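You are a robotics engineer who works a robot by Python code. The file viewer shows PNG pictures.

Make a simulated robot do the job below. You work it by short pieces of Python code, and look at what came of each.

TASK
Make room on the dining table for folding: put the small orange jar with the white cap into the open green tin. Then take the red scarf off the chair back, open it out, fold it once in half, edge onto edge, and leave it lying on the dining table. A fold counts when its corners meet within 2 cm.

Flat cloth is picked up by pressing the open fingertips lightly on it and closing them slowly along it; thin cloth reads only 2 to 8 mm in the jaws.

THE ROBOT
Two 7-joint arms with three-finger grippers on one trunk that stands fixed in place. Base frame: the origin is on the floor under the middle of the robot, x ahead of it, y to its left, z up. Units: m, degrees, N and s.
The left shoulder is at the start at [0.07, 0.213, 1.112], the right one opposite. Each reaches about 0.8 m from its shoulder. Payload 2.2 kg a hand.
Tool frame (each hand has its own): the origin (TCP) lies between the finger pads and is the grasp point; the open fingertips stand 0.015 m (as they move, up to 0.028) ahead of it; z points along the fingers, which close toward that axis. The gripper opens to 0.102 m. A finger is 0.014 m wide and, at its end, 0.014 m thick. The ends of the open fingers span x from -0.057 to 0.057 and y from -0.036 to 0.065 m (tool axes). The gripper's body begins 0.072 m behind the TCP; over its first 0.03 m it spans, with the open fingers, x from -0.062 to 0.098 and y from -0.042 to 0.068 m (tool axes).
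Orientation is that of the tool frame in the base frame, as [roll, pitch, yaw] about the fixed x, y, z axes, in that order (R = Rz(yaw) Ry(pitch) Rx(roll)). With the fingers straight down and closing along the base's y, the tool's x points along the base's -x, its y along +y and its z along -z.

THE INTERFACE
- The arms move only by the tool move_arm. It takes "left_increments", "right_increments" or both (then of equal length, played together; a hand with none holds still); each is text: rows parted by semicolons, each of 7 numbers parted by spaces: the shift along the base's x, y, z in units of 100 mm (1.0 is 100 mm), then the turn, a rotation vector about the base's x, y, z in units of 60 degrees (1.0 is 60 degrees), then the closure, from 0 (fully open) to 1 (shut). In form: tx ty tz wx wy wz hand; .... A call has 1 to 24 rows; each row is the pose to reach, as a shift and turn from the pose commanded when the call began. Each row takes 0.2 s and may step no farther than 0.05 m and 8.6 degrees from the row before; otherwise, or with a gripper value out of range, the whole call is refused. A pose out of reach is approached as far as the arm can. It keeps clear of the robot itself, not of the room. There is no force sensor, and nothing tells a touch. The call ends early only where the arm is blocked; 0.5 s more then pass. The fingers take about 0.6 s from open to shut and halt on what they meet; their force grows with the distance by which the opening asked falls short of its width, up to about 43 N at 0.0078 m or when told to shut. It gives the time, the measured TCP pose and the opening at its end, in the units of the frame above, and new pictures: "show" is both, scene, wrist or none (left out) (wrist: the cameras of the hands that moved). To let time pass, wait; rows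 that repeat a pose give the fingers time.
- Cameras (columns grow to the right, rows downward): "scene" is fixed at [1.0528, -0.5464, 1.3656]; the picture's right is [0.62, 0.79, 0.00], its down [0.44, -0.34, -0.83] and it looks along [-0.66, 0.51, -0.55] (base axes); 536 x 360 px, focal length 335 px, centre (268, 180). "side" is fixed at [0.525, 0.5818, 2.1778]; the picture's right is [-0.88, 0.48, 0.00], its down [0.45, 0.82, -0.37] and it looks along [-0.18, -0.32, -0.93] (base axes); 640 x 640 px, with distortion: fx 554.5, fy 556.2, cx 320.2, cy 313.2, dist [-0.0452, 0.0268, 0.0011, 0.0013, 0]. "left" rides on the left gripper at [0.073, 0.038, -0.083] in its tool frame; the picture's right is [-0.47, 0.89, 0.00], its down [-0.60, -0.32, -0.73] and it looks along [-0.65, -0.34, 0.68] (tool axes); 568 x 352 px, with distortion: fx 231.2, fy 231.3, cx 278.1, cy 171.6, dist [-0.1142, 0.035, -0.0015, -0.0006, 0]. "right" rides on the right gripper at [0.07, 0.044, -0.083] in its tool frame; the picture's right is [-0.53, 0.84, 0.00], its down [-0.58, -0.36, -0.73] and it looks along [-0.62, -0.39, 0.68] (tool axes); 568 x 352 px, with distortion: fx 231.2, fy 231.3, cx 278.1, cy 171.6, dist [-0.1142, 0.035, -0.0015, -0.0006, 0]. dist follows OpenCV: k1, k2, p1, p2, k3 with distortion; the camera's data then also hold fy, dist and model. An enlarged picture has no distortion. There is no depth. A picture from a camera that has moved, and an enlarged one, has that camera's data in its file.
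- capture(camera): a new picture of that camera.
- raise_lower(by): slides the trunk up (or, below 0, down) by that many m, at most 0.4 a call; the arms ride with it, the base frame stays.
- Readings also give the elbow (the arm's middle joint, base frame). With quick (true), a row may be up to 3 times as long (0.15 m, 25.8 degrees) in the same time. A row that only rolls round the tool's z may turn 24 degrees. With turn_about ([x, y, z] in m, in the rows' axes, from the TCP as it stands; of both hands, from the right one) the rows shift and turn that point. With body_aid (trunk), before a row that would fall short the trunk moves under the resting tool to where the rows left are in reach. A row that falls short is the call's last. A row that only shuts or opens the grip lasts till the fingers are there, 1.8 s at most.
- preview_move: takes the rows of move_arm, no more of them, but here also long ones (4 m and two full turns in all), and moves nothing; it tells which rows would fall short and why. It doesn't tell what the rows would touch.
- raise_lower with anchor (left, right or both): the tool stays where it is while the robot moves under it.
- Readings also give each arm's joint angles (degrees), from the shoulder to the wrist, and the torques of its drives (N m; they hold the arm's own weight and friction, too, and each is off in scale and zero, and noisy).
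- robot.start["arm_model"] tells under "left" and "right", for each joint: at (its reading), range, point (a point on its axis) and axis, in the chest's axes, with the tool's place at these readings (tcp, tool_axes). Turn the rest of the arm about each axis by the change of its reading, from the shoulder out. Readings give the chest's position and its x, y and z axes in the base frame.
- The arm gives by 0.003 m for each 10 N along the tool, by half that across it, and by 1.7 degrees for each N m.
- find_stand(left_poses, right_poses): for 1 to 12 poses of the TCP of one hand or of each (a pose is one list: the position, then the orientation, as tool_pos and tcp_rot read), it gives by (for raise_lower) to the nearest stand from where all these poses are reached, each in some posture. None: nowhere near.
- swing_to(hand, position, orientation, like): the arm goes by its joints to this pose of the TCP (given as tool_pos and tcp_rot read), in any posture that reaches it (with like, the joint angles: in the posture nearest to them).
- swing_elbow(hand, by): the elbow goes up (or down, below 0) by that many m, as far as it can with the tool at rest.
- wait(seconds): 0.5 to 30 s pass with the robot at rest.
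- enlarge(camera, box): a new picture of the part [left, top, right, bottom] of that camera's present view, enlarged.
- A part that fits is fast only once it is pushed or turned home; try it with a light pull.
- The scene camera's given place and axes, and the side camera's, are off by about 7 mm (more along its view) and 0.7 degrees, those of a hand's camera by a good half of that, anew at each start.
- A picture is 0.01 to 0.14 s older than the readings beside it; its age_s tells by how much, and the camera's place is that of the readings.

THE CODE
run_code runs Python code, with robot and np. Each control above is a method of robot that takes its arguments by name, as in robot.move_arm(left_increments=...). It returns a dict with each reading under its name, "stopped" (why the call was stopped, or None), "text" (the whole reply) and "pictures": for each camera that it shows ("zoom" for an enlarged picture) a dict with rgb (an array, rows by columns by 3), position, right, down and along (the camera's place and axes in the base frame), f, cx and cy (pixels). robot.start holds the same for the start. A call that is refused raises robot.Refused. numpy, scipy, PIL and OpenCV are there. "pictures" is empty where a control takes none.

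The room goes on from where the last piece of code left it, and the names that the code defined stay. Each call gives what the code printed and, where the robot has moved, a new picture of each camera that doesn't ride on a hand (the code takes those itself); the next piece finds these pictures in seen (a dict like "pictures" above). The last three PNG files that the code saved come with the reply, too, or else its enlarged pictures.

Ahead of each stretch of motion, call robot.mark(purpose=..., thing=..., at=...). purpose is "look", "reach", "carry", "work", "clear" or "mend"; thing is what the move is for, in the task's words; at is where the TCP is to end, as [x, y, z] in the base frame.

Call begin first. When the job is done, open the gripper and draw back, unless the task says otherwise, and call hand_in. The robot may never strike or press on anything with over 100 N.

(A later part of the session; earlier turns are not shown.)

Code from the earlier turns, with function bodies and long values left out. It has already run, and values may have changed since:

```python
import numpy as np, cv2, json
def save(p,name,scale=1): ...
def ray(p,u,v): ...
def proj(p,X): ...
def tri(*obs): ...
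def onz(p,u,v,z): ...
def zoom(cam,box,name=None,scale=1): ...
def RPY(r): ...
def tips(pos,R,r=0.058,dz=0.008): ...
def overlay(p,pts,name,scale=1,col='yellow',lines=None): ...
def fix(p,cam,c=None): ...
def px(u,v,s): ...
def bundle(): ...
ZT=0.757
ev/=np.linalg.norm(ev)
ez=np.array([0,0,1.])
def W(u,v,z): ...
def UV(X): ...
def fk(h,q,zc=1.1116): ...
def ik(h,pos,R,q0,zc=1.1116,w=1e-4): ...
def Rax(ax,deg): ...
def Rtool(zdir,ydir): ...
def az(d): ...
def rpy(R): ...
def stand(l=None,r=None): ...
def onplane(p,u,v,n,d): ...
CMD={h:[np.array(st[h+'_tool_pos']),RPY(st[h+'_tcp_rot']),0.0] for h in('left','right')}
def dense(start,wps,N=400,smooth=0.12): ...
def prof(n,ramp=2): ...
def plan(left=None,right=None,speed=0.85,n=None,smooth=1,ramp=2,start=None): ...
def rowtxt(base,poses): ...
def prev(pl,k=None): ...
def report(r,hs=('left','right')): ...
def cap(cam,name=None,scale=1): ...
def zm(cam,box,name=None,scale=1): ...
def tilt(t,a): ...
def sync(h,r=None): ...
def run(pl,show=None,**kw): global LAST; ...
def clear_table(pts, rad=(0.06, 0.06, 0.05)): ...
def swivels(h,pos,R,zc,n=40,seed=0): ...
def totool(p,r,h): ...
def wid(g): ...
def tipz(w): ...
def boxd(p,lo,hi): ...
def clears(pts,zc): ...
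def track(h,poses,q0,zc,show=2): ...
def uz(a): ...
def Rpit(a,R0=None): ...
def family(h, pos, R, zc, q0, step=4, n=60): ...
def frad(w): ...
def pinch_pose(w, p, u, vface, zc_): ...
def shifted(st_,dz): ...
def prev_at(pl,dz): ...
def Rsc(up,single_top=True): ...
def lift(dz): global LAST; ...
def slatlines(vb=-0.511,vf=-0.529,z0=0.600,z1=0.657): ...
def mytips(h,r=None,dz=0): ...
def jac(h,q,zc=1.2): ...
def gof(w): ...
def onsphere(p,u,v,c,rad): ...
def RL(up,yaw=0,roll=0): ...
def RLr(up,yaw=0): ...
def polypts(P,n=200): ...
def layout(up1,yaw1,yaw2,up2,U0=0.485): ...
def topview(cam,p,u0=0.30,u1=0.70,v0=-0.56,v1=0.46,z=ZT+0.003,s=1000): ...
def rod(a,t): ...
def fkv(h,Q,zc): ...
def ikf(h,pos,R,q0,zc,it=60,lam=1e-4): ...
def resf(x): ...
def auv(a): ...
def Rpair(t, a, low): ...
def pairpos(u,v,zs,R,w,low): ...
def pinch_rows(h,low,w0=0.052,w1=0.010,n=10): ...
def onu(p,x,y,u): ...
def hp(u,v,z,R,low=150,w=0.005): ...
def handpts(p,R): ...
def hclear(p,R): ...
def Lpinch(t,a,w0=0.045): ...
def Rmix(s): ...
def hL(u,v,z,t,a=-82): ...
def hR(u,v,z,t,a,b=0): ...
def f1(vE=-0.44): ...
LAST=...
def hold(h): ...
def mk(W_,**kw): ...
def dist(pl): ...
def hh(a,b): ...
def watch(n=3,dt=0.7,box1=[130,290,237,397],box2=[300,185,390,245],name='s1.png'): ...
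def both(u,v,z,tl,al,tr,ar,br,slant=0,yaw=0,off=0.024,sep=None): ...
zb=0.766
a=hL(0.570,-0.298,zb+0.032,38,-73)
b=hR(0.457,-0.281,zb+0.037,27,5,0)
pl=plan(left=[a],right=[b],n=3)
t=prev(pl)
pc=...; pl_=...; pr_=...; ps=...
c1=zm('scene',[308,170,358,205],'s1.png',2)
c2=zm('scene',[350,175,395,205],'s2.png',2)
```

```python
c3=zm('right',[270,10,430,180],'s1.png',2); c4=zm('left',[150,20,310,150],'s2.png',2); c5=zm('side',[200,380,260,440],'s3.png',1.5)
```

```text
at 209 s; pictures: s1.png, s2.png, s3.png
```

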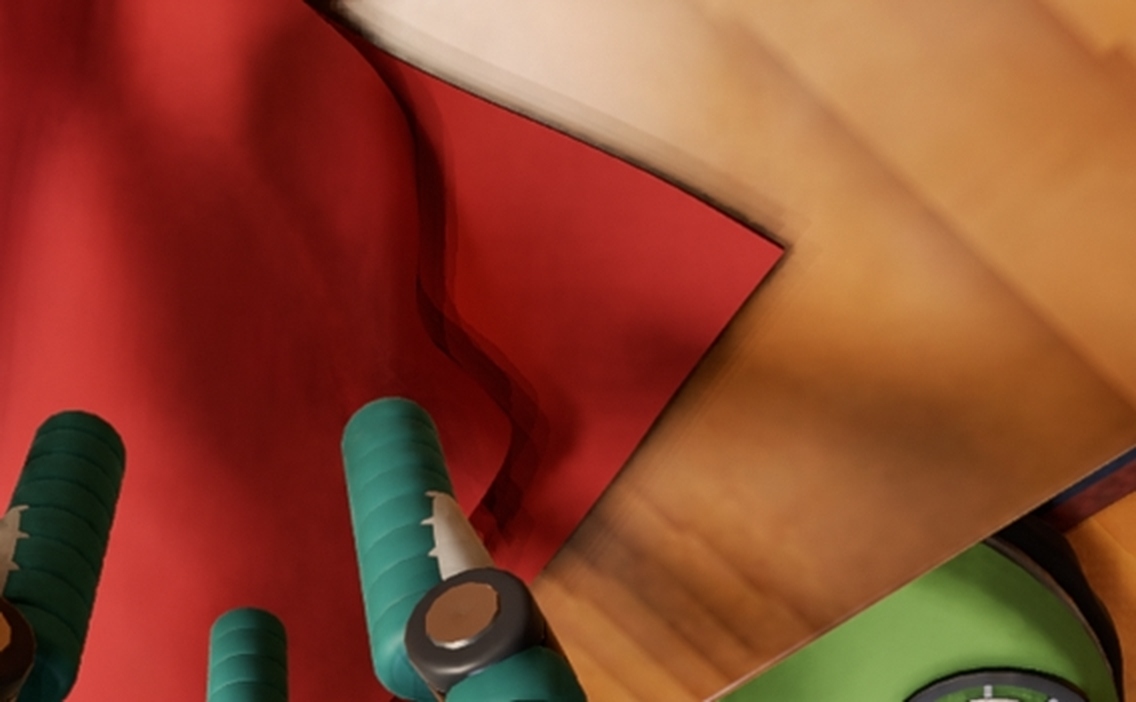

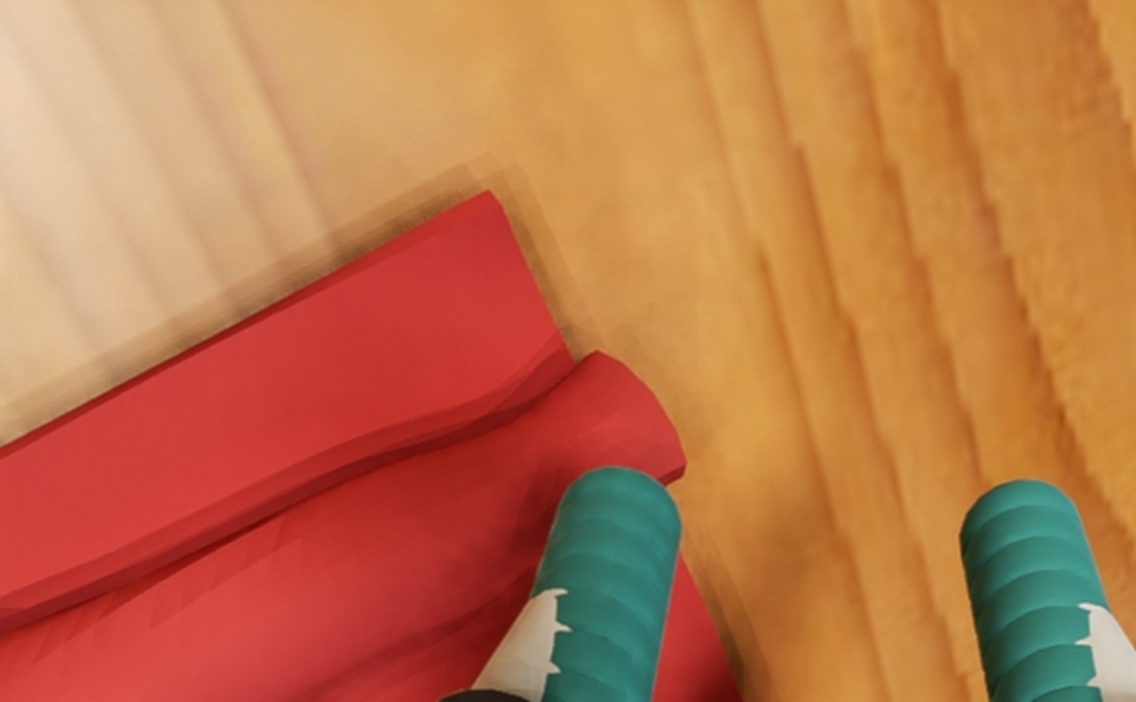

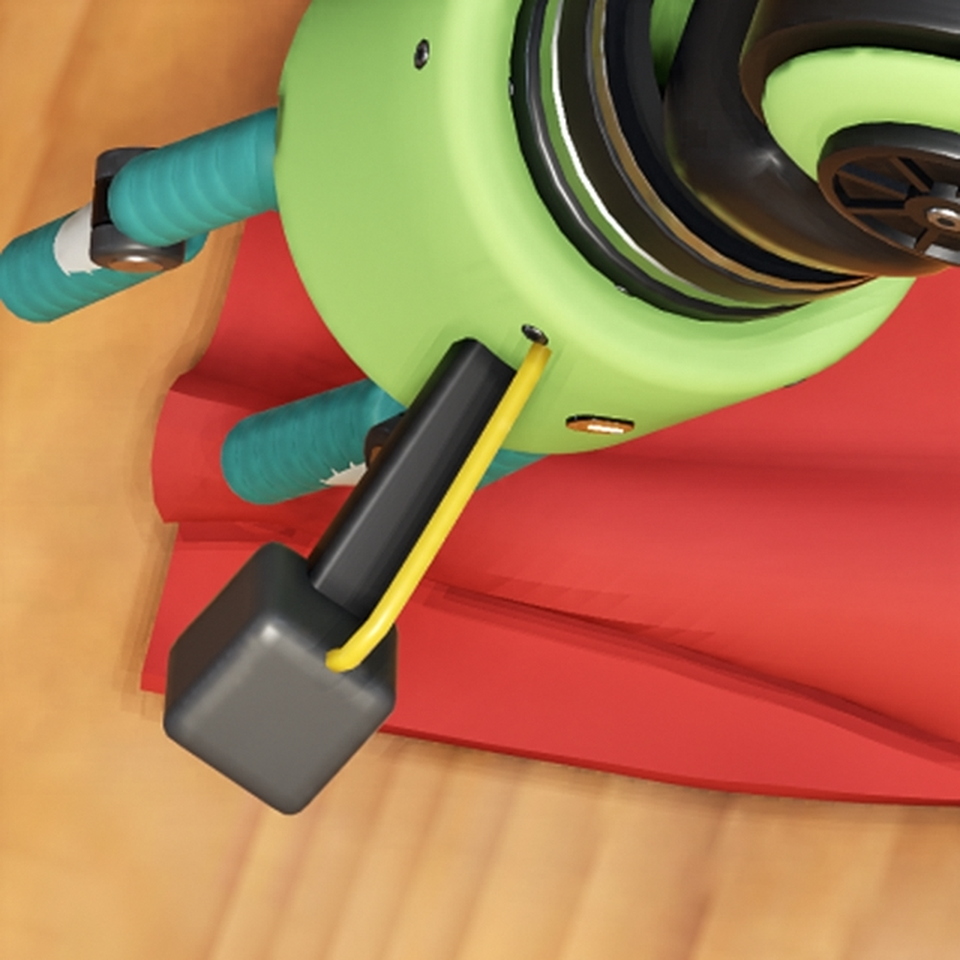

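```python
zt=ZT+0.008
print('near tip',UV(onz(c1,*px(455,434,2),zt)),'trough',UV(onz(c1,*px(325,345,2),zt)))
print('near edge bottom line',[UV(onz(c1,*px(*p,2),zt)).round(3) for p in ((560,442),(660,470),(740,550),(800,595),(900,606),(1060,616))])
print('top near edge',[UV(onz(c1,*px(*p,2),zt+.003)).round(3) for p in ((285,285),(235,170),(185,10))])
print('bottom near edge',[UV(onz(c1,*px(*p,2),ZT+.006)).round(3) for p in ((328,686),(250,470),(170,200),(95,0))])
X,e=tri((c1,*px(412,244,2)),(c3,*px(512,415,2))); print('apex',UV(X),e)
for z in (0.785,0.79,0.795,0.80): print(z,UV(onz(c1,*px(412,244,2),z)).round(4),proj(c3,onz(c1,*px(412,244,2),z))*2)
print('far tip',UV(onz(c2,*px(655,608,2),zt)),'lift-off',UV(onz(c2,*px(450,628,2),zt)),'F',UV(onz(c2,*px(920,598,2),ZT+.008)))
X,e=tri((c2,*px(760,495,2)),(c5,*px(162,520,1.5)),(c4,*px(598,350,2))); print('loop outer',UV(X),e)
X,e=tri((c2,*px(630,447,2)),(c5,*px(168,395,1.5))); print('loop top inner',UV(X),e)
X,e=tri((c2,*px(675,440,2)),(c5,*px(153,450,1.5))); print('loop top',UV(X),e)
g=lambda p:(np.clip((p['rgb'][...,0].astype(float)/255)**0.6*1.6-0.55,0,1)*255).astype(np.uint8)
save(g(c1),'s1.png',2); save(g(c3),'s2.png',2); save(g(pc),'s3.png',2)
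```

```text
near tip [ 0.4431 -0.2851  0.765 ] trough [ 0.4241 -0.2642  0.765 ]
near edge bottom line [array([ 0.459, -0.285,  0.765]), array([ 0.473, -0.29 ,  0.765]), array([ 0.484, -0.309,  0.765]), array([ 0.492, -0.319,  0.765]), array([ 0.506, -0.32 ,  0.765]), array([ 0.528, -0.319,  0.765])]
top near edge [array([ 0.418, -0.253,  0.768]), array([ 0.41 , -0.222,  0.768]), array([ 0.402, -0.176,  0.768])]
bottom near edge [array([ 0.424, -0.346,  0.763]), array([ 0.413, -0.295,  0.763]), array([ 0.4  , -0.224,  0.763]), array([ 0.388, -0.166,  0.763])]
apex [ 0.4379 -0.3084  0.8125] [0.0063, 0.0063]
0.785 [ 0.4352 -0.265   0.785 ] [[423.71956223 550.42080698]]
0.79 [ 0.4346 -0.2725  0.79  ] [[442.15667555 539.54228109]]
0.795 [ 0.4339 -0.28    0.795 ] [[462.35931255 528.08485416]]
0.8 [ 0.4334 -0.2875  0.8   ] [[484.03246836 515.01640497]]
far tip [ 0.5837 -0.3143  0.765 ] lift-off [ 0.558  -0.3217  0.765 ] F [ 0.6166 -0.308   0.765 ]
loop outer [ 0.5932 -0.3153  0.7839] [0.0005, 0.001, 0.0011]
loop top inner [ 0.5756 -0.3184  0.7918] [0.0001, 0.0001]
loop top [ 0.5828 -0.317   0.7919] [0.0019, 0.0019]
at 209 s; pictures: s1.png, s2.png, s3.png
```

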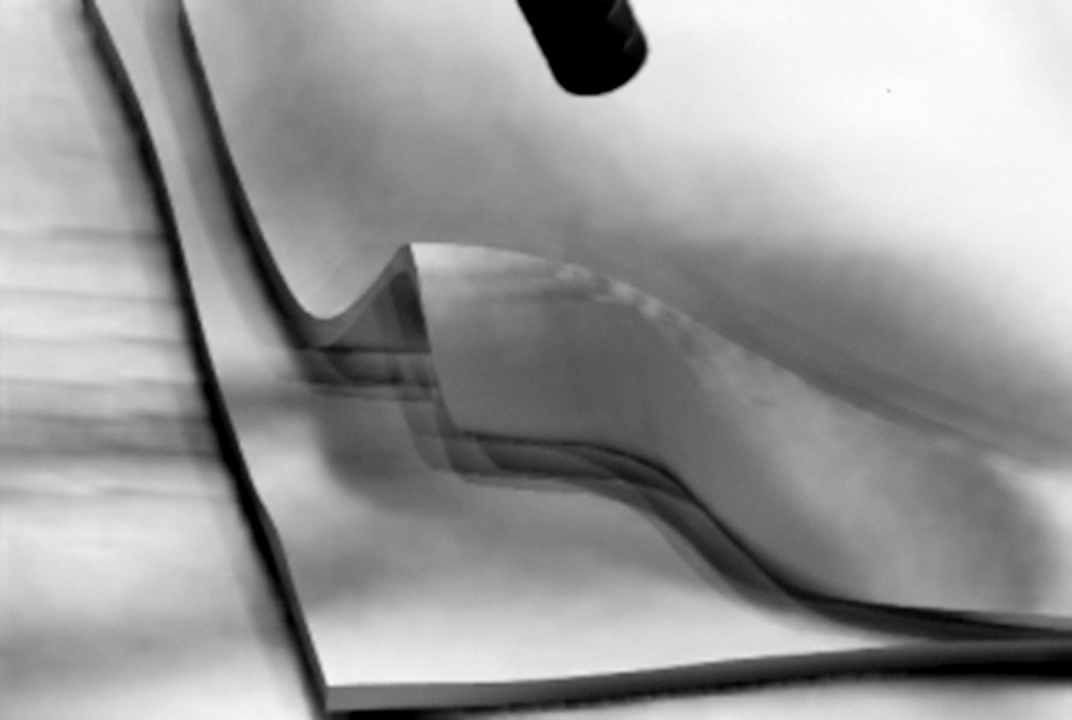

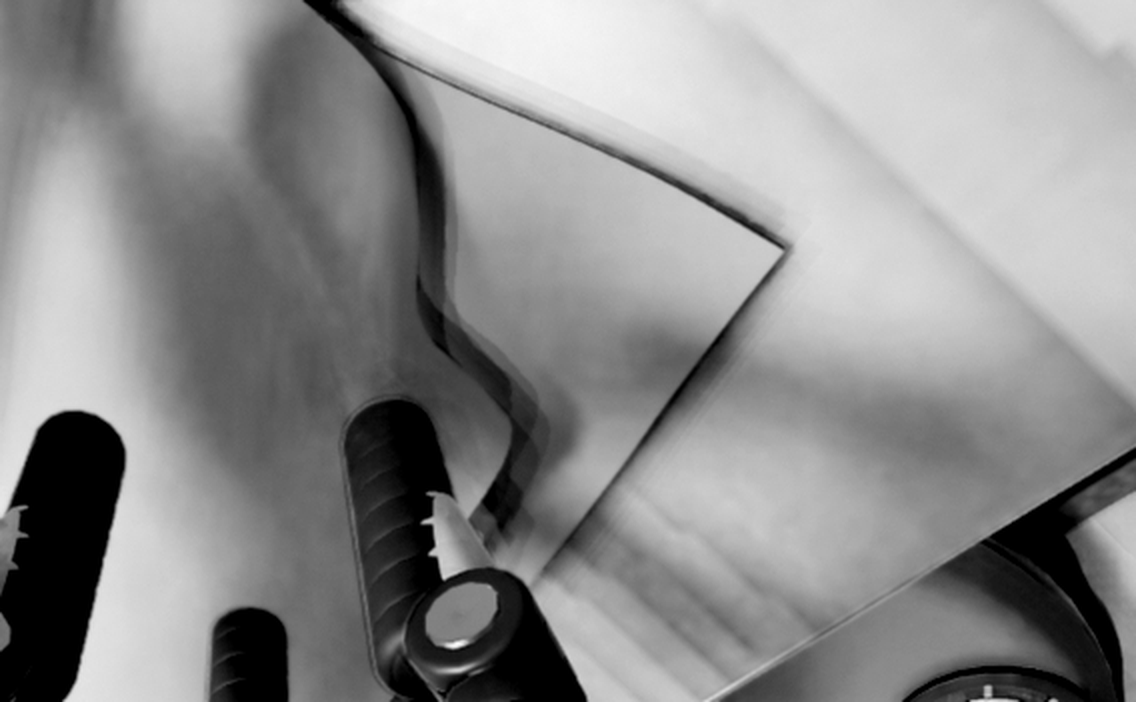

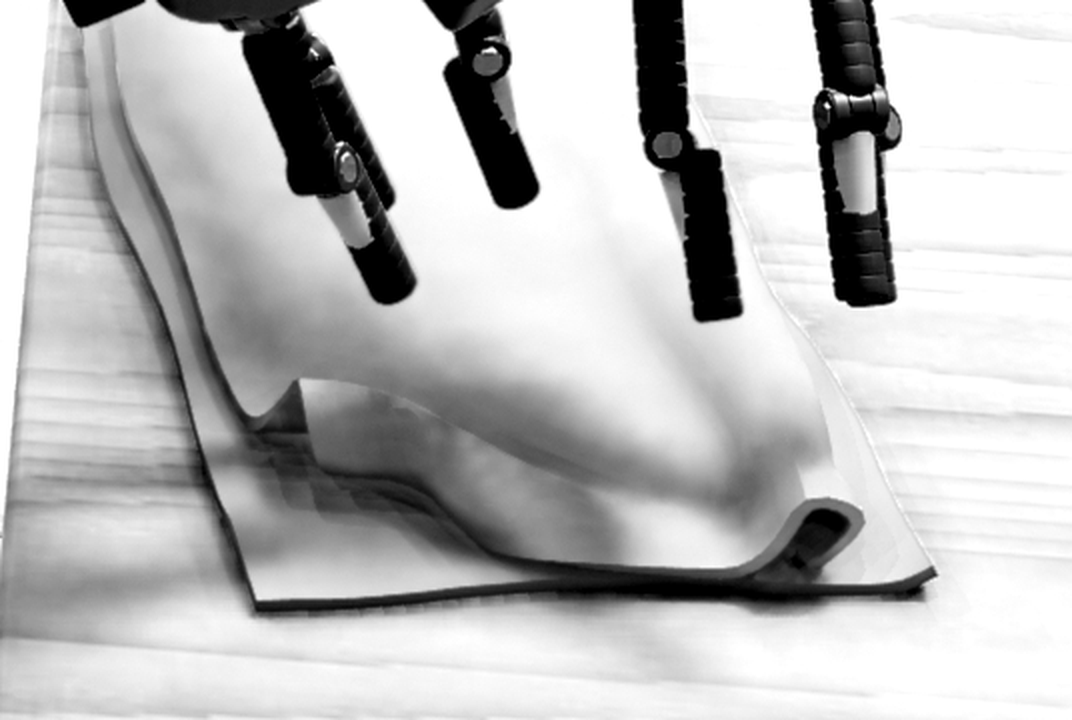

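```python
eL=np.array(LAST['left_tool_pos'])-CMD['left'][0]; eR=np.array(LAST['right_tool_pos'])-CMD['right'][0]
def endpose(u,v,z,R,w,low,e=np.zeros(3)):
    d=np.array([np.cos(np.radians(low)),np.sin(np.radians(low)),0])
    return W(u,v,z)-R@(d*frad(w)/2+np.array([0,0,tipz(w)]))-e
RR=Rpair(35,8,150); RL_=Rpair(38,-80,270); w0=0.046
gR=endpose(0.455,-0.286,0.783,RR,w0,150,eR); gL=endpose(0.582,-0.312,0.776,RL_,w0,270,eL)
plA=plan(left=[(gL+ez*0.035,RL_,gof(w0)),(gL,RL_,gof(w0))],right=[(gR+ez*0.035,RR,gof(w0)),(gR,RR,gof(w0))],n=7)
print(prev(plA),[hh(a,b) for a,b in zip(plA['left'],plA['right'])])
a_=auv(10); b_=auv(100)
RR2=Rax(a_,-55)@RR; RL2=Rax(b_,-55)@RL_
print(UV(RR2[:,2]),UV(RL2[:,2]))
st={'left':[gL,RL_,1],'right':[gR,RR,1]}
plB=plan(left=[(endpose(0.569,-0.306,0.805,RL_,0.005,270,eL),RL_,1)],right=[(endpose(0.440,-0.286,0.808,Rax(a_,-20)@RR,0.005,150,eR),Rax(a_,-20)@RR,1),(endpose(0.436,-0.284,0.818,RR2,0.005,150,eR),RR2,1)],start=st,n=10)
print(prev({h:plA[h]+plB[h] for h in plA}),[hh(a,b) for a,b in zip(plB['left'],plB['right'])],[hclear(p,R)[1] for p,R,g in plB['right']])
zc=LAST['chest position'][2]
track('right',plA['right']+plB['right'],LAST['right_joint angles'],zc,show=3)
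plC=plan(left=[(endpose(0.569,-0.304,0.815,RL2,0.005,270,eL),RL2,1)],start={'left':list(plB['left'][-1])},n=10)
track('left',plA['left']+plB['left']+plC['left'],LAST['left_joint angles'],zc,show=4); print([hclear(p,R)[1] for p,R,g in plC['left']])
overlay(pc,list(tips(gR+eR,RR,frad(w0),tipz(w0)))+list(tips(gL+eL,RL_,frad(w0),tipz(w0))),'s1.png',2)
```

```text
every row is in reach [0.061, 0.07, 0.082, 0.09, 0.09, 0.09, 0.09]
[ 0.683  -0.5726 -0.4534] [ 0.7426 -0.4942 -0.452 ]
right hand would fall short: row 16, 17 (row 16: the arm would meet the robot's body; short by 0.001 m and 5.0 degrees; another posture of the arm reaches the last pose; with body_aid the robot looks for a place from which the rows are in reach) [0.092, 0.097, 0.103, 0.104, 0.098, 0.094, 0.091, 0.088, 0.086, 0.085] [np.float64(0.092), np.float64(0.097), np.float64(0.101), np.float64(0.099), np.float64(0.095), np.float64(0.089), np.float64(0.082), np.float64(0.075), np.float64(0.07), np.float64(0.067)]
1 [ 0.452 -0.282  0.876] [  74.   -4. -122.   62. -110.   31.   65.] e 0.0 elb [ 0.133 -0.368  1.22 ] {'chair': 0.22, 'table': 0.258, 'chest': 0.05}
4 [ 0.45  -0.286  0.851] [  69.   -1. -121.   61. -123.   22.   70.] e 0.0 elb [ 0.116 -0.374  1.194] {'chair': 0.185, 'table': 0.22, 'chest': 0.052}
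7 [ 0.45  -0.286  0.817] [  64.   -5. -124.   51. -118.   17.   64.] e 0.0 elb [ 0.119 -0.351  1.172] {'chair': 0.169, 'table': 0.186, 'chest': 0.04}
10 [ 0.431 -0.282  0.831] [  62.    0. -117.   67. -156.   38.   85.] e 0.0 elb [ 0.1   -0.366  1.161] {'chair': 0.204, 'table': 0.198, 'chest': 0.048}
13 [ 0.421 -0.273  0.834] [  67.  -13. -138.   69. -164.   56.  105.] e 0.0 elb [ 0.142 -0.322  1.181] {'chair': 0.246, 'table': 0.18, 'chest': 0.027}
16 [ 0.42  -0.267  0.835] [  60.  -22. -147.   58. -164.   69.  102.] e 0.0042 elb [ 0.149 -0.268  1.158] {'chair': 0.273, 'table': 0.149, 'chest': 0.0}
17 [ 0.42  -0.266  0.835] [  59.  -23. -147.   56. -164.   70.  100.] e 0.007 elb [ 0.148 -0.262  1.155] {'chair': 0.276, 'table': 0.146, 'chest': -0.003}
1 [ 0.57  -0.293  0.868] [ 55.  38. -87.  69.  61. -26. -78.] e 0.0 elb [0.464 0.069 1.17 ] {'chair': 0.379, 'table': 0.229, 'chest': 0.127}
5 [ 0.584 -0.307  0.822] [  50.   26.  -77.   43.   92.  -25. -125.] e 0.0 elb [0.432 0.023 1.137] {'chair': 0.375, 'table': 0.183, 'chest': 0.1}
9 [ 0.582 -0.305  0.81 ] [  48.   24.  -75.   39.   95.  -25. -130.] e 0.0 elb [0.424 0.016 1.13 ] {'chair': 0.372, 'table': 0.171, 'chest': 0.094}
13 [ 0.575 -0.298  0.82 ] [  49.   29.  -79.   49.   88.  -24. -118.] e 0.0 elb [0.437 0.038 1.138] {'chair': 0.375, 'table': 0.182, 'chest': 0.106}
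17 [ 0.569 -0.294  0.828] [  50.   32.  -81.   55.   82.  -23. -110.] e 0.0 elb [0.445 0.051 1.144] {'chair': 0.378, 'table': 0.19, 'chest': 0.113}
21 [ 0.562 -0.294  0.828] [ 39.  31. -69.  68.  19. -32. -73.] e 0.0 elb [0.421 0.068 1.111] {'chair': 0.332, 'table': 0.179, 'chest': 0.107}
25 [ 0.553 -0.295  0.828] [ 31.  23. -67.  67. -27. -46. -57.] e 0.0 elb [0.378 0.057 1.075] {'chair': 0.283, 'table': 0.134, 'chest': 0.085}
27 [ 0.55  -0.295  0.828] [ 30.  21. -68.  63. -36. -49. -54.] e 0.0 elb [0.368 0.049 1.069] {'chair': 0.275, 'table': 0.118, 'chest': 0.078}
[np.float64(0.098), np.float64(0.097), np.float64(0.095), np.float64(0.091), np.float64(0.087), np.float64(0.081), np.float64(0.075), np.float64(0.068), np.float64(0.063), np.float64(0.061)]
at 209 s; pictures: scene, side, s1.png
```

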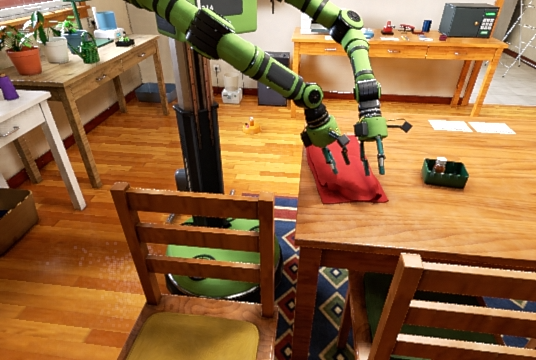

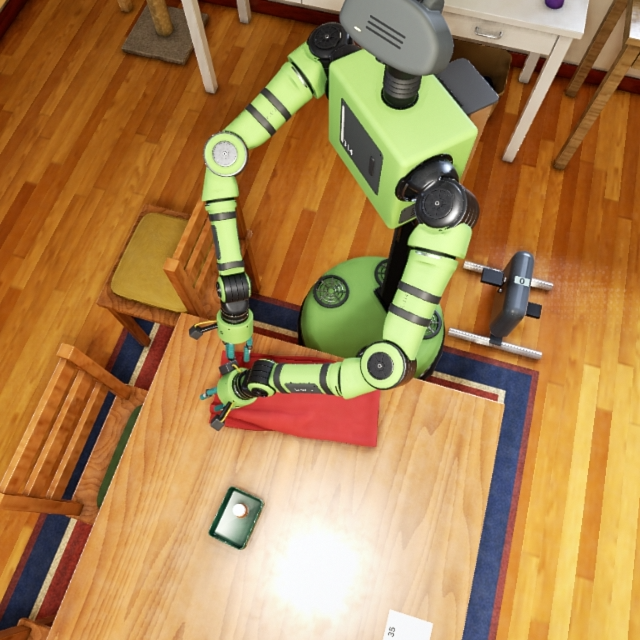

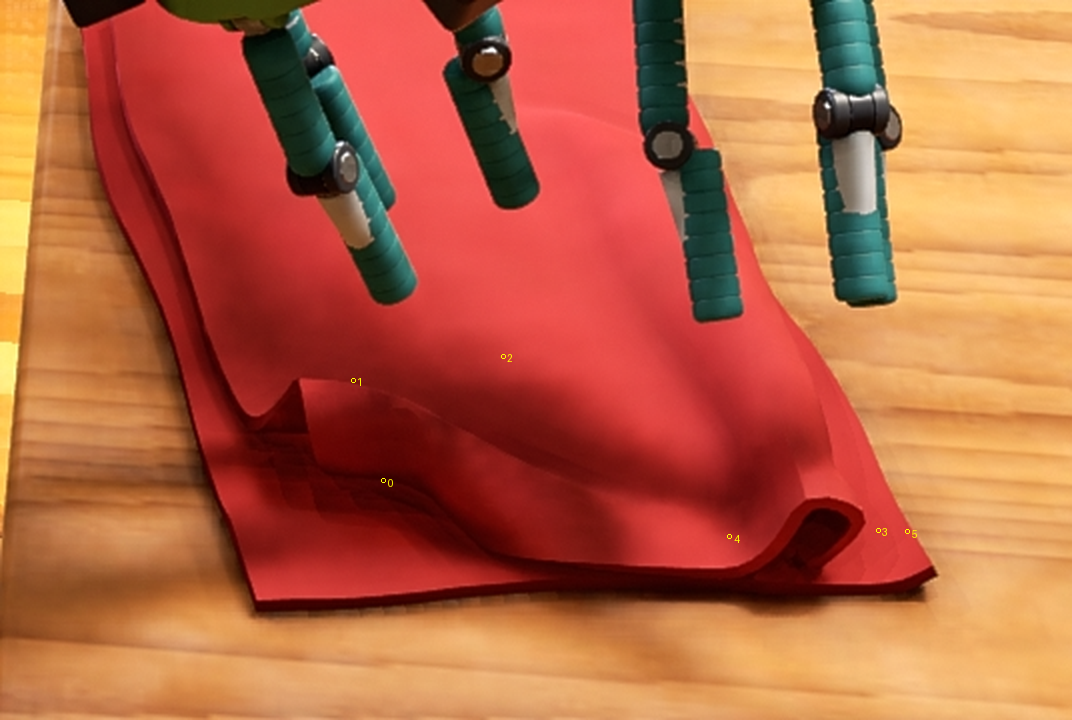

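```python
for dz in (0,-0.04):
  for tl,be in ((35,45),(35,50),(25,45),(25,52),(45,50),(45,55)):
    RR2=Rax(a_,-be)@Rpair(tl,8,150)
    plB=plan(left=[(endpose(0.569,-0.306,0.805,RL_,0.005,270,eL),RL_,1)],right=[(endpose(0.440,-0.286,0.808,Rax(a_,-20)@RR,0.005,150,eR),Rax(a_,-20)@RR,1),(endpose(0.436,-0.284,0.82,RR2,0.005,150,eR),RR2,1)],start=st,n=10)
    print(dz,tl,be,prev_at({h:plA[h][3:]+plB[h] for h in plA},dz)[:130])
```

```text
0 35 45 every row is in reach
0 35 50 every row is in reach
0 25 45 every row is in reach
0 25 52 right hand would fall short: row 14 (row 14: the arm would meet the robot's body; short by 0.003 m and 4.0 degrees; the last pose 
0 45 50 right hand would fall short: row 11, 12, 13, 14 (row 11: joint 3, 5 at its end (1 is at the shoulder); short by 0.004 m and 7.0 de
0 45 55 right hand would fall short: row 10, 11, 12, 13, 14 (row 10: joint 3, 5 at its end (1 is at the shoulder); short by 0.002 m and 3.
-0.04 35 45 every row is in reach
-0.04 35 50 every row is in reach
-0.04 25 45 every row is in reach
-0.04 25 52 every row is in reach
-0.04 45 50 right hand would fall short: row 12, 13, 14 (row 12: joint 3, 5 at its end (1 is at the shoulder); short by 0.004 m and 7.0 degree
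-0.04 45 55 right hand would fall short: row 11, 12, 13, 14 (row 11: joint 3, 5 at its end (1 is at the shoulder); short by 0.002 m and 4.0 de
at 209 s; pictures: scene, side
```

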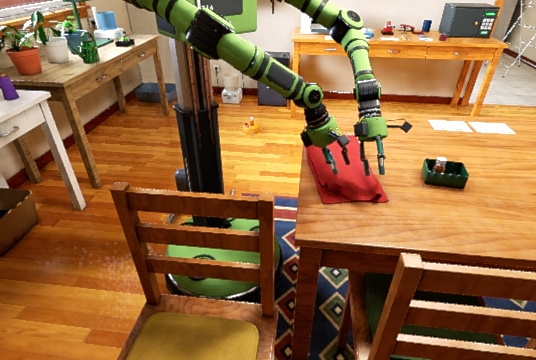

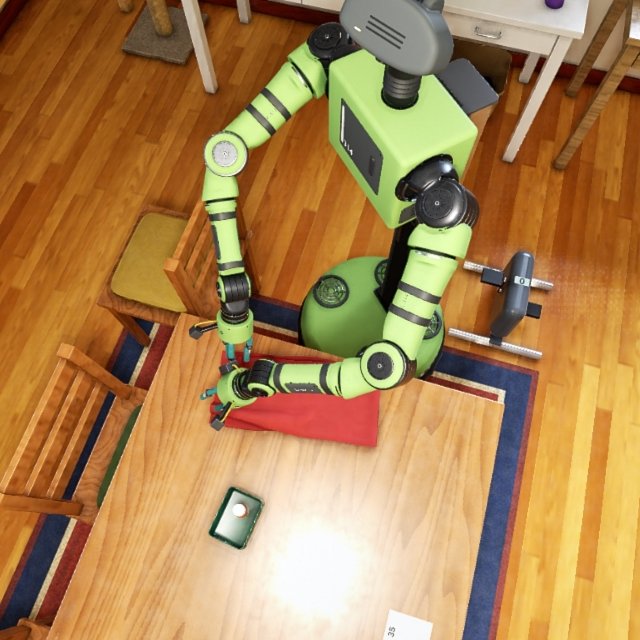

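```python
robot.mark(purpose='mend',thing='red scarf (curled upper corners)',at=list(map(float,gL)))
r=run(plA)
print([UV(x).round(4) for x in mytips('left')],[UV(x).round(4) for x in mytips('right')])
pc=zm('scene',[300,145,400,215],'s1.png',2); pr_=zm('right',[170,40,370,220],'s2.png',2); pl_=zm('left',[170,40,370,220],'s3.png',2)
```

```text
left uvz [ 0.582  -0.3073  0.8091] err mm [-0.7 -1.6  2.4] deg 0.3 w 0.0464 q [49.1, 23.2, -77.6, 37.6, 98.7, -24.3, -132.0] elbow [0.4234 0.0113 1.1335] tq [15.72, 1.76, 3.51, 0.96, 0.1, 0.99, 0.1]
right uvz [ 0.4517 -0.2834  0.8132] err mm [-0.8  3.3 -4. ] deg 0.3 w 0.046 q [62.1, -5.6, -121.6, 48.1, -113.4, 17.7, 56.5] elbow [ 0.1188 -0.3423  1.1645] tq [13.27, -3.74, 4.59, -0.35, -0.62, -1.01, -0.25]
t 211.2 chest [-0.0003, 0.0006, 1.3173] stopped None
[array([ 0.5892, -0.3472,  0.8059]), array([ 0.5573, -0.317 ,  0.7783]), array([ 0.6084, -0.3078,  0.7782])] [array([ 0.4588, -0.3083,  0.782 ]), array([ 0.4515, -0.2573,  0.7822]), array([ 0.4915, -0.2777,  0.8076])]
at 211 s; pictures: scene, side, s1.png, s2.png, s3.png
```

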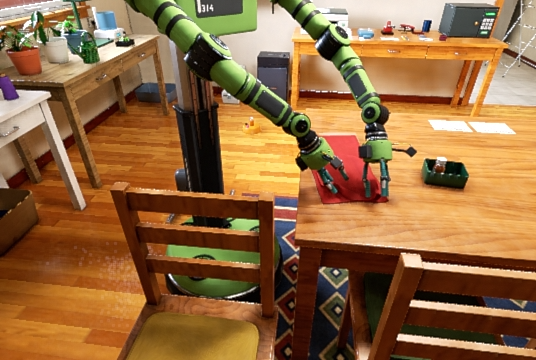

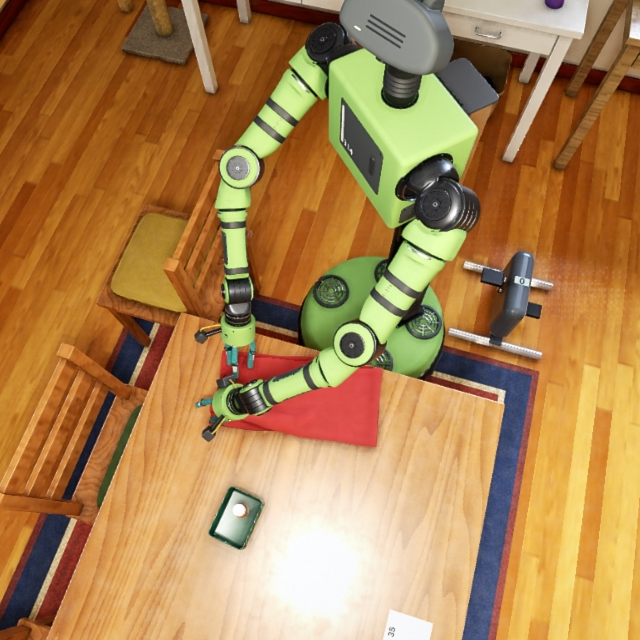

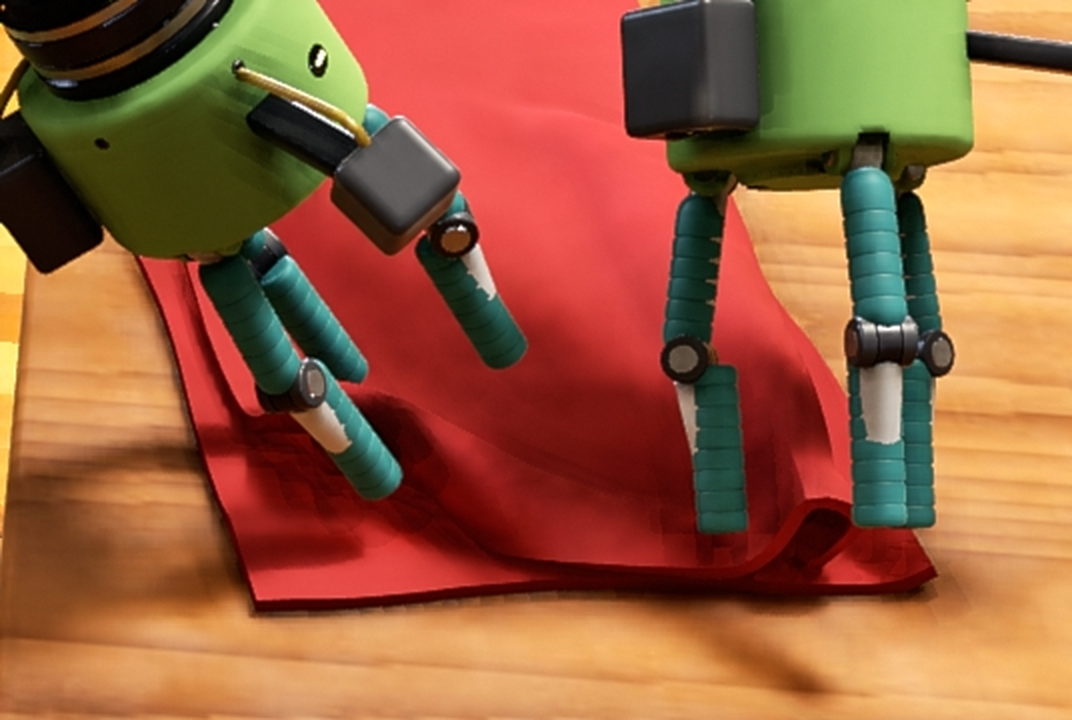

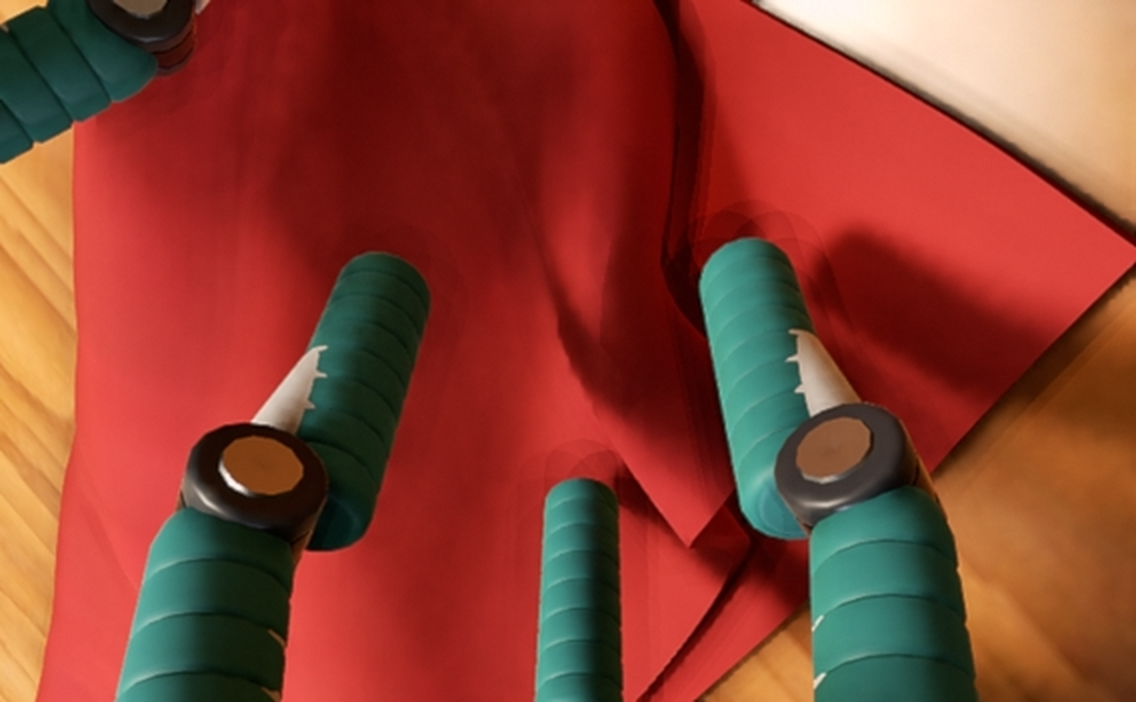

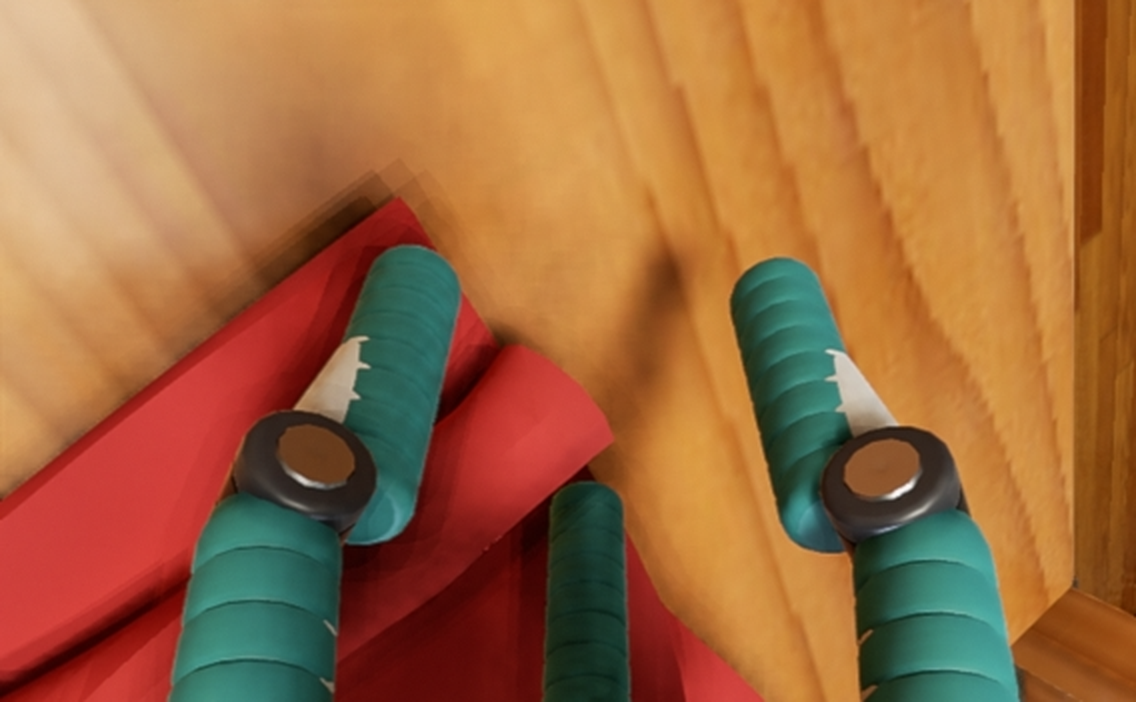

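```python
X,e=tri((c1,*px(412,244,2)),(pr_,*px(691,547,2))); print('apex',UV(X),e)
X,e=tri((c2,*px(630,447,2)),(pl_,*px(614,438,2))); print('loop',UV(X),e)
rl=pinch_rows('left',270,w0=0.046,w1=0.012,n=4)[:-1]; rr=pinch_rows('right',150,w0=0.046,w1=0.012,n=4)[:-1]
rl=[(p+(ev*0.003-ez*0.002)*min(1,(i+1)/2),R,g) for i,(p,R,g) in enumerate(rl)]
pl={'left':rl,'right':rr}; print(prev(pl))
robot.mark(purpose='mend',thing='red scarf (curled upper corners)',at=list(map(float,rl[-1][0])))
r=run(pl)
pc=zm('scene',[300,145,400,215],'s1.png',2); pr_=zm('right',[170,40,370,220],'s2.png',2); pl_=zm('left',[170,40,370,220],'s3.png',2)
```

```text
apex [ 0.4339 -0.2836  0.7973] [0.0001, 0.0001]
loop [ 0.575  -0.3217  0.7938] [0.0005, 0.0005]
every row is in reach
left uvz [ 0.5796 -0.2972  0.7993] err mm [-1.5 -2.4  1.8] deg 0.1 w 0.005 q [47.5, 23.1, -75.5, 36.4, 100.1, -24.3, -135.8] elbow [0.4201 0.0127 1.1304] tq [15.68, 2.81, 4.1, 0.44, 0.08, 1.07, 0.07]
right uvz [ 0.4433 -0.2862  0.8075] err mm [-0.2  1.3 -2.8] deg 0.3 w 0.0053 q [61.5, -4.2, -121.3, 49.6, -117.5, 17.4, 59.4] elbow [ 0.1129 -0.3478  1.164 ] tq [12.56, -3.75, 3.95, -0.05, -0.54, -0.89, -0.3]
t 217.6 chest [-0.0003, 0.0005, 1.3173] stopped None
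at 218 s; pictures: scene, side, s1.png, s2.png, s3.png
```

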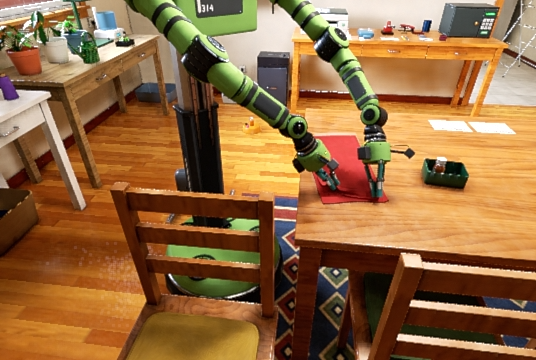

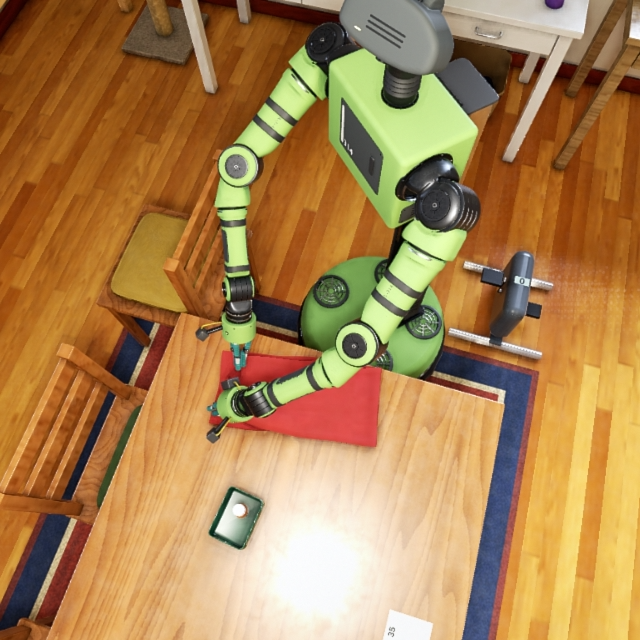

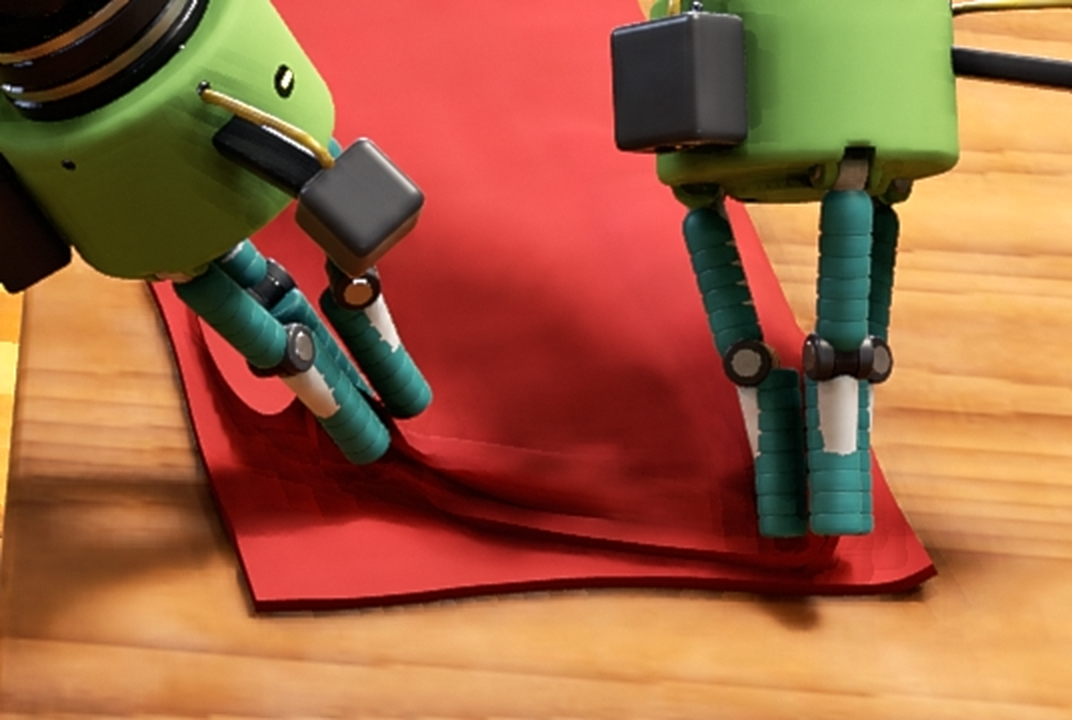

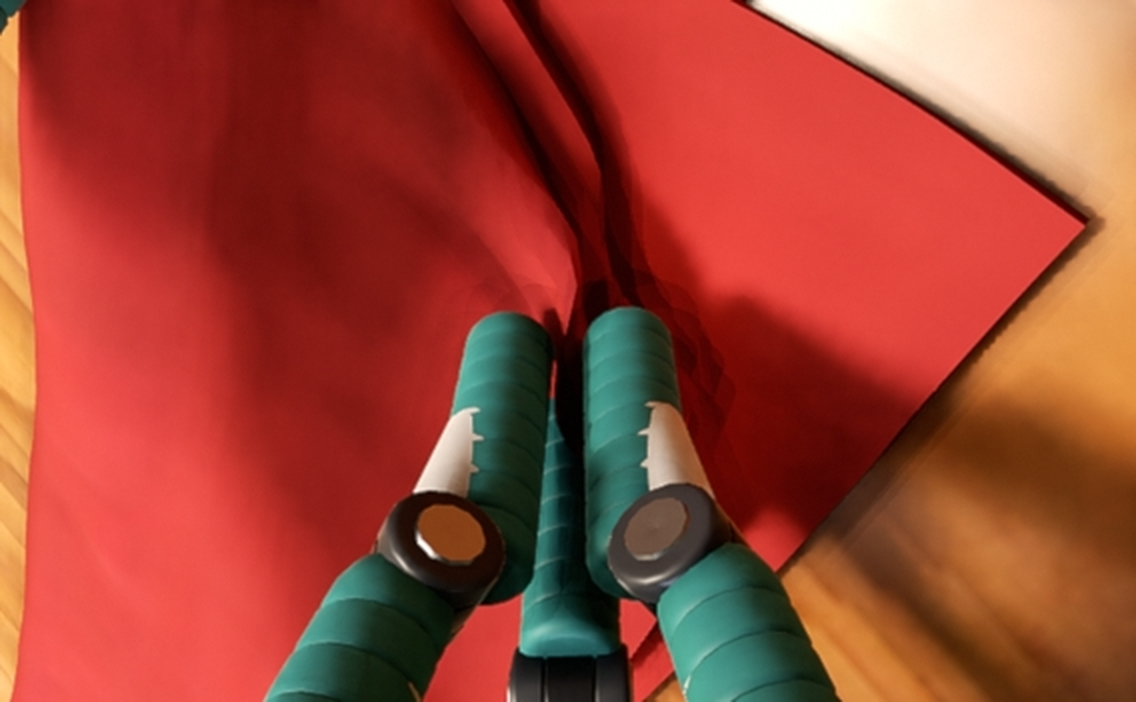

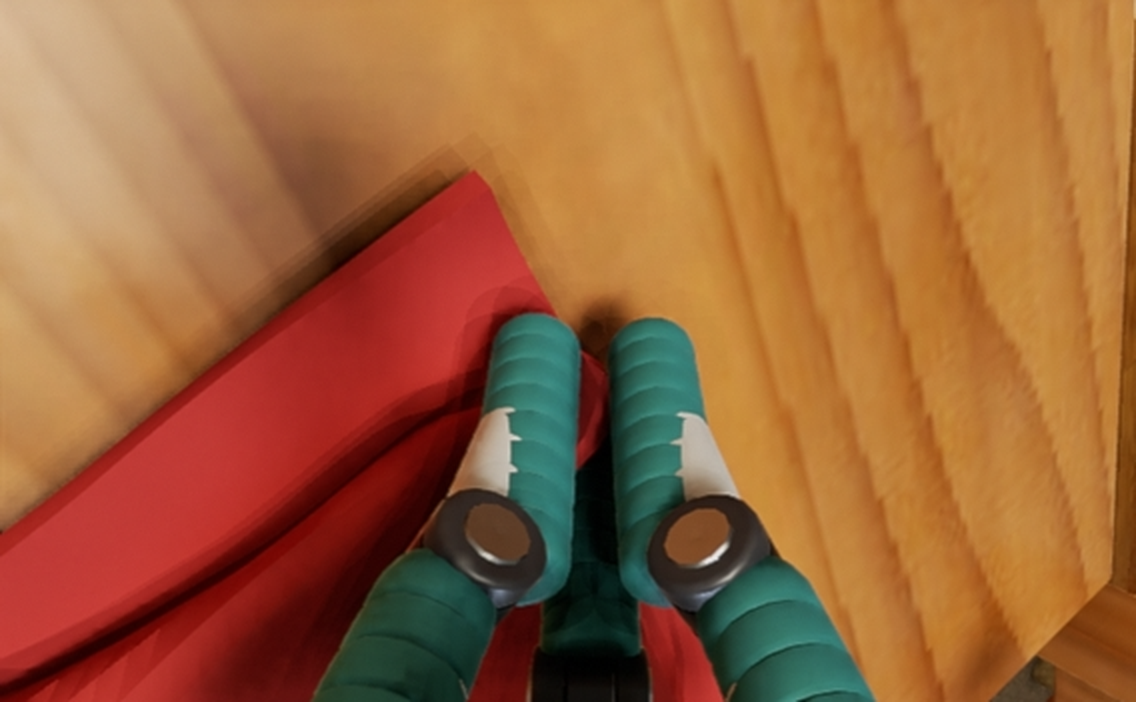

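```python
eL=np.array(LAST['left_tool_pos'])-CMD['left'][0]; eR=np.array(LAST['right_tool_pos'])-CMD['right'][0]
RR2=Rax(a_,-48)@RR
plB=plan(left=[(endpose(0.579,-0.308,0.795,RL_,0.005,270,eL),RL_,1),(endpose(0.568,-0.305,0.808,RL_,0.005,270,eL),RL_,1)],right=[(endpose(0.450,-0.285,0.806,Rax(a_,-15)@RR,0.005,150,eR),Rax(a_,-15)@RR,1),(endpose(0.441,-0.287,0.820,RR2,0.005,150,eR),RR2,1)],n=9)
t=prev(plB); print(t,dist(plB))
if 'every row' in t:
    robot.mark(purpose='mend',thing='red scarf (curled upper corners)',at=list(map(float,plB['right'][-1][0])))
    r=run(plB); print([UV(x).round(4) for x in mytips('left')],[UV(x).round(4) for x in mytips('right')])
    pc=zm('scene',[300,145,400,215],'s1.png',2); pr_=cap('right','s2.png',2); ps=zm('side',[190,320,320,450],'s3.png',1.5)
```

```text
every row is in reach [0.137, 0.139, 0.141, 0.141, 0.142, 0.141, 0.139, 0.137, 0.136]
left uvz [ 0.5668 -0.2927  0.8302] err mm [-0.9 -1.6  0.4] deg 0.2 w 0.005 q [53.5, 32.8, -89.8, 56.1, 86.8, -19.8, -107.8] elbow [0.4499 0.0446 1.1538] tq [16.03, 3.73, 5.35, -0.23, -0.15, 1.24, 0.16]
right uvz [ 0.4298 -0.2716  0.8354] err mm [ 2.3  3.  -3.4] deg 0.5 w 0.0048 q [61.3, -19.9, -143.9, 58.5, -165.1, 63.7, 102.3] elbow [ 0.1463 -0.2811  1.1632] tq [9.97, -5.39, 3.28, -1.67, -0.93, 0.72, -0.35]
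t 220.1 chest [-0.0003, 0.0005, 1.3169] stopped None
[array([ 0.5709, -0.3159,  0.8153]), array([ 0.5608, -0.3063,  0.8066]), array([ 0.577 , -0.3034,  0.8065])] [array([ 0.4446, -0.2929,  0.8253]), array([ 0.4432, -0.282 ,  0.8133]), array([ 0.4543, -0.2799,  0.825 ])]
at 220 s; pictures: scene, side, s1.png, s2.png, s3.png
```

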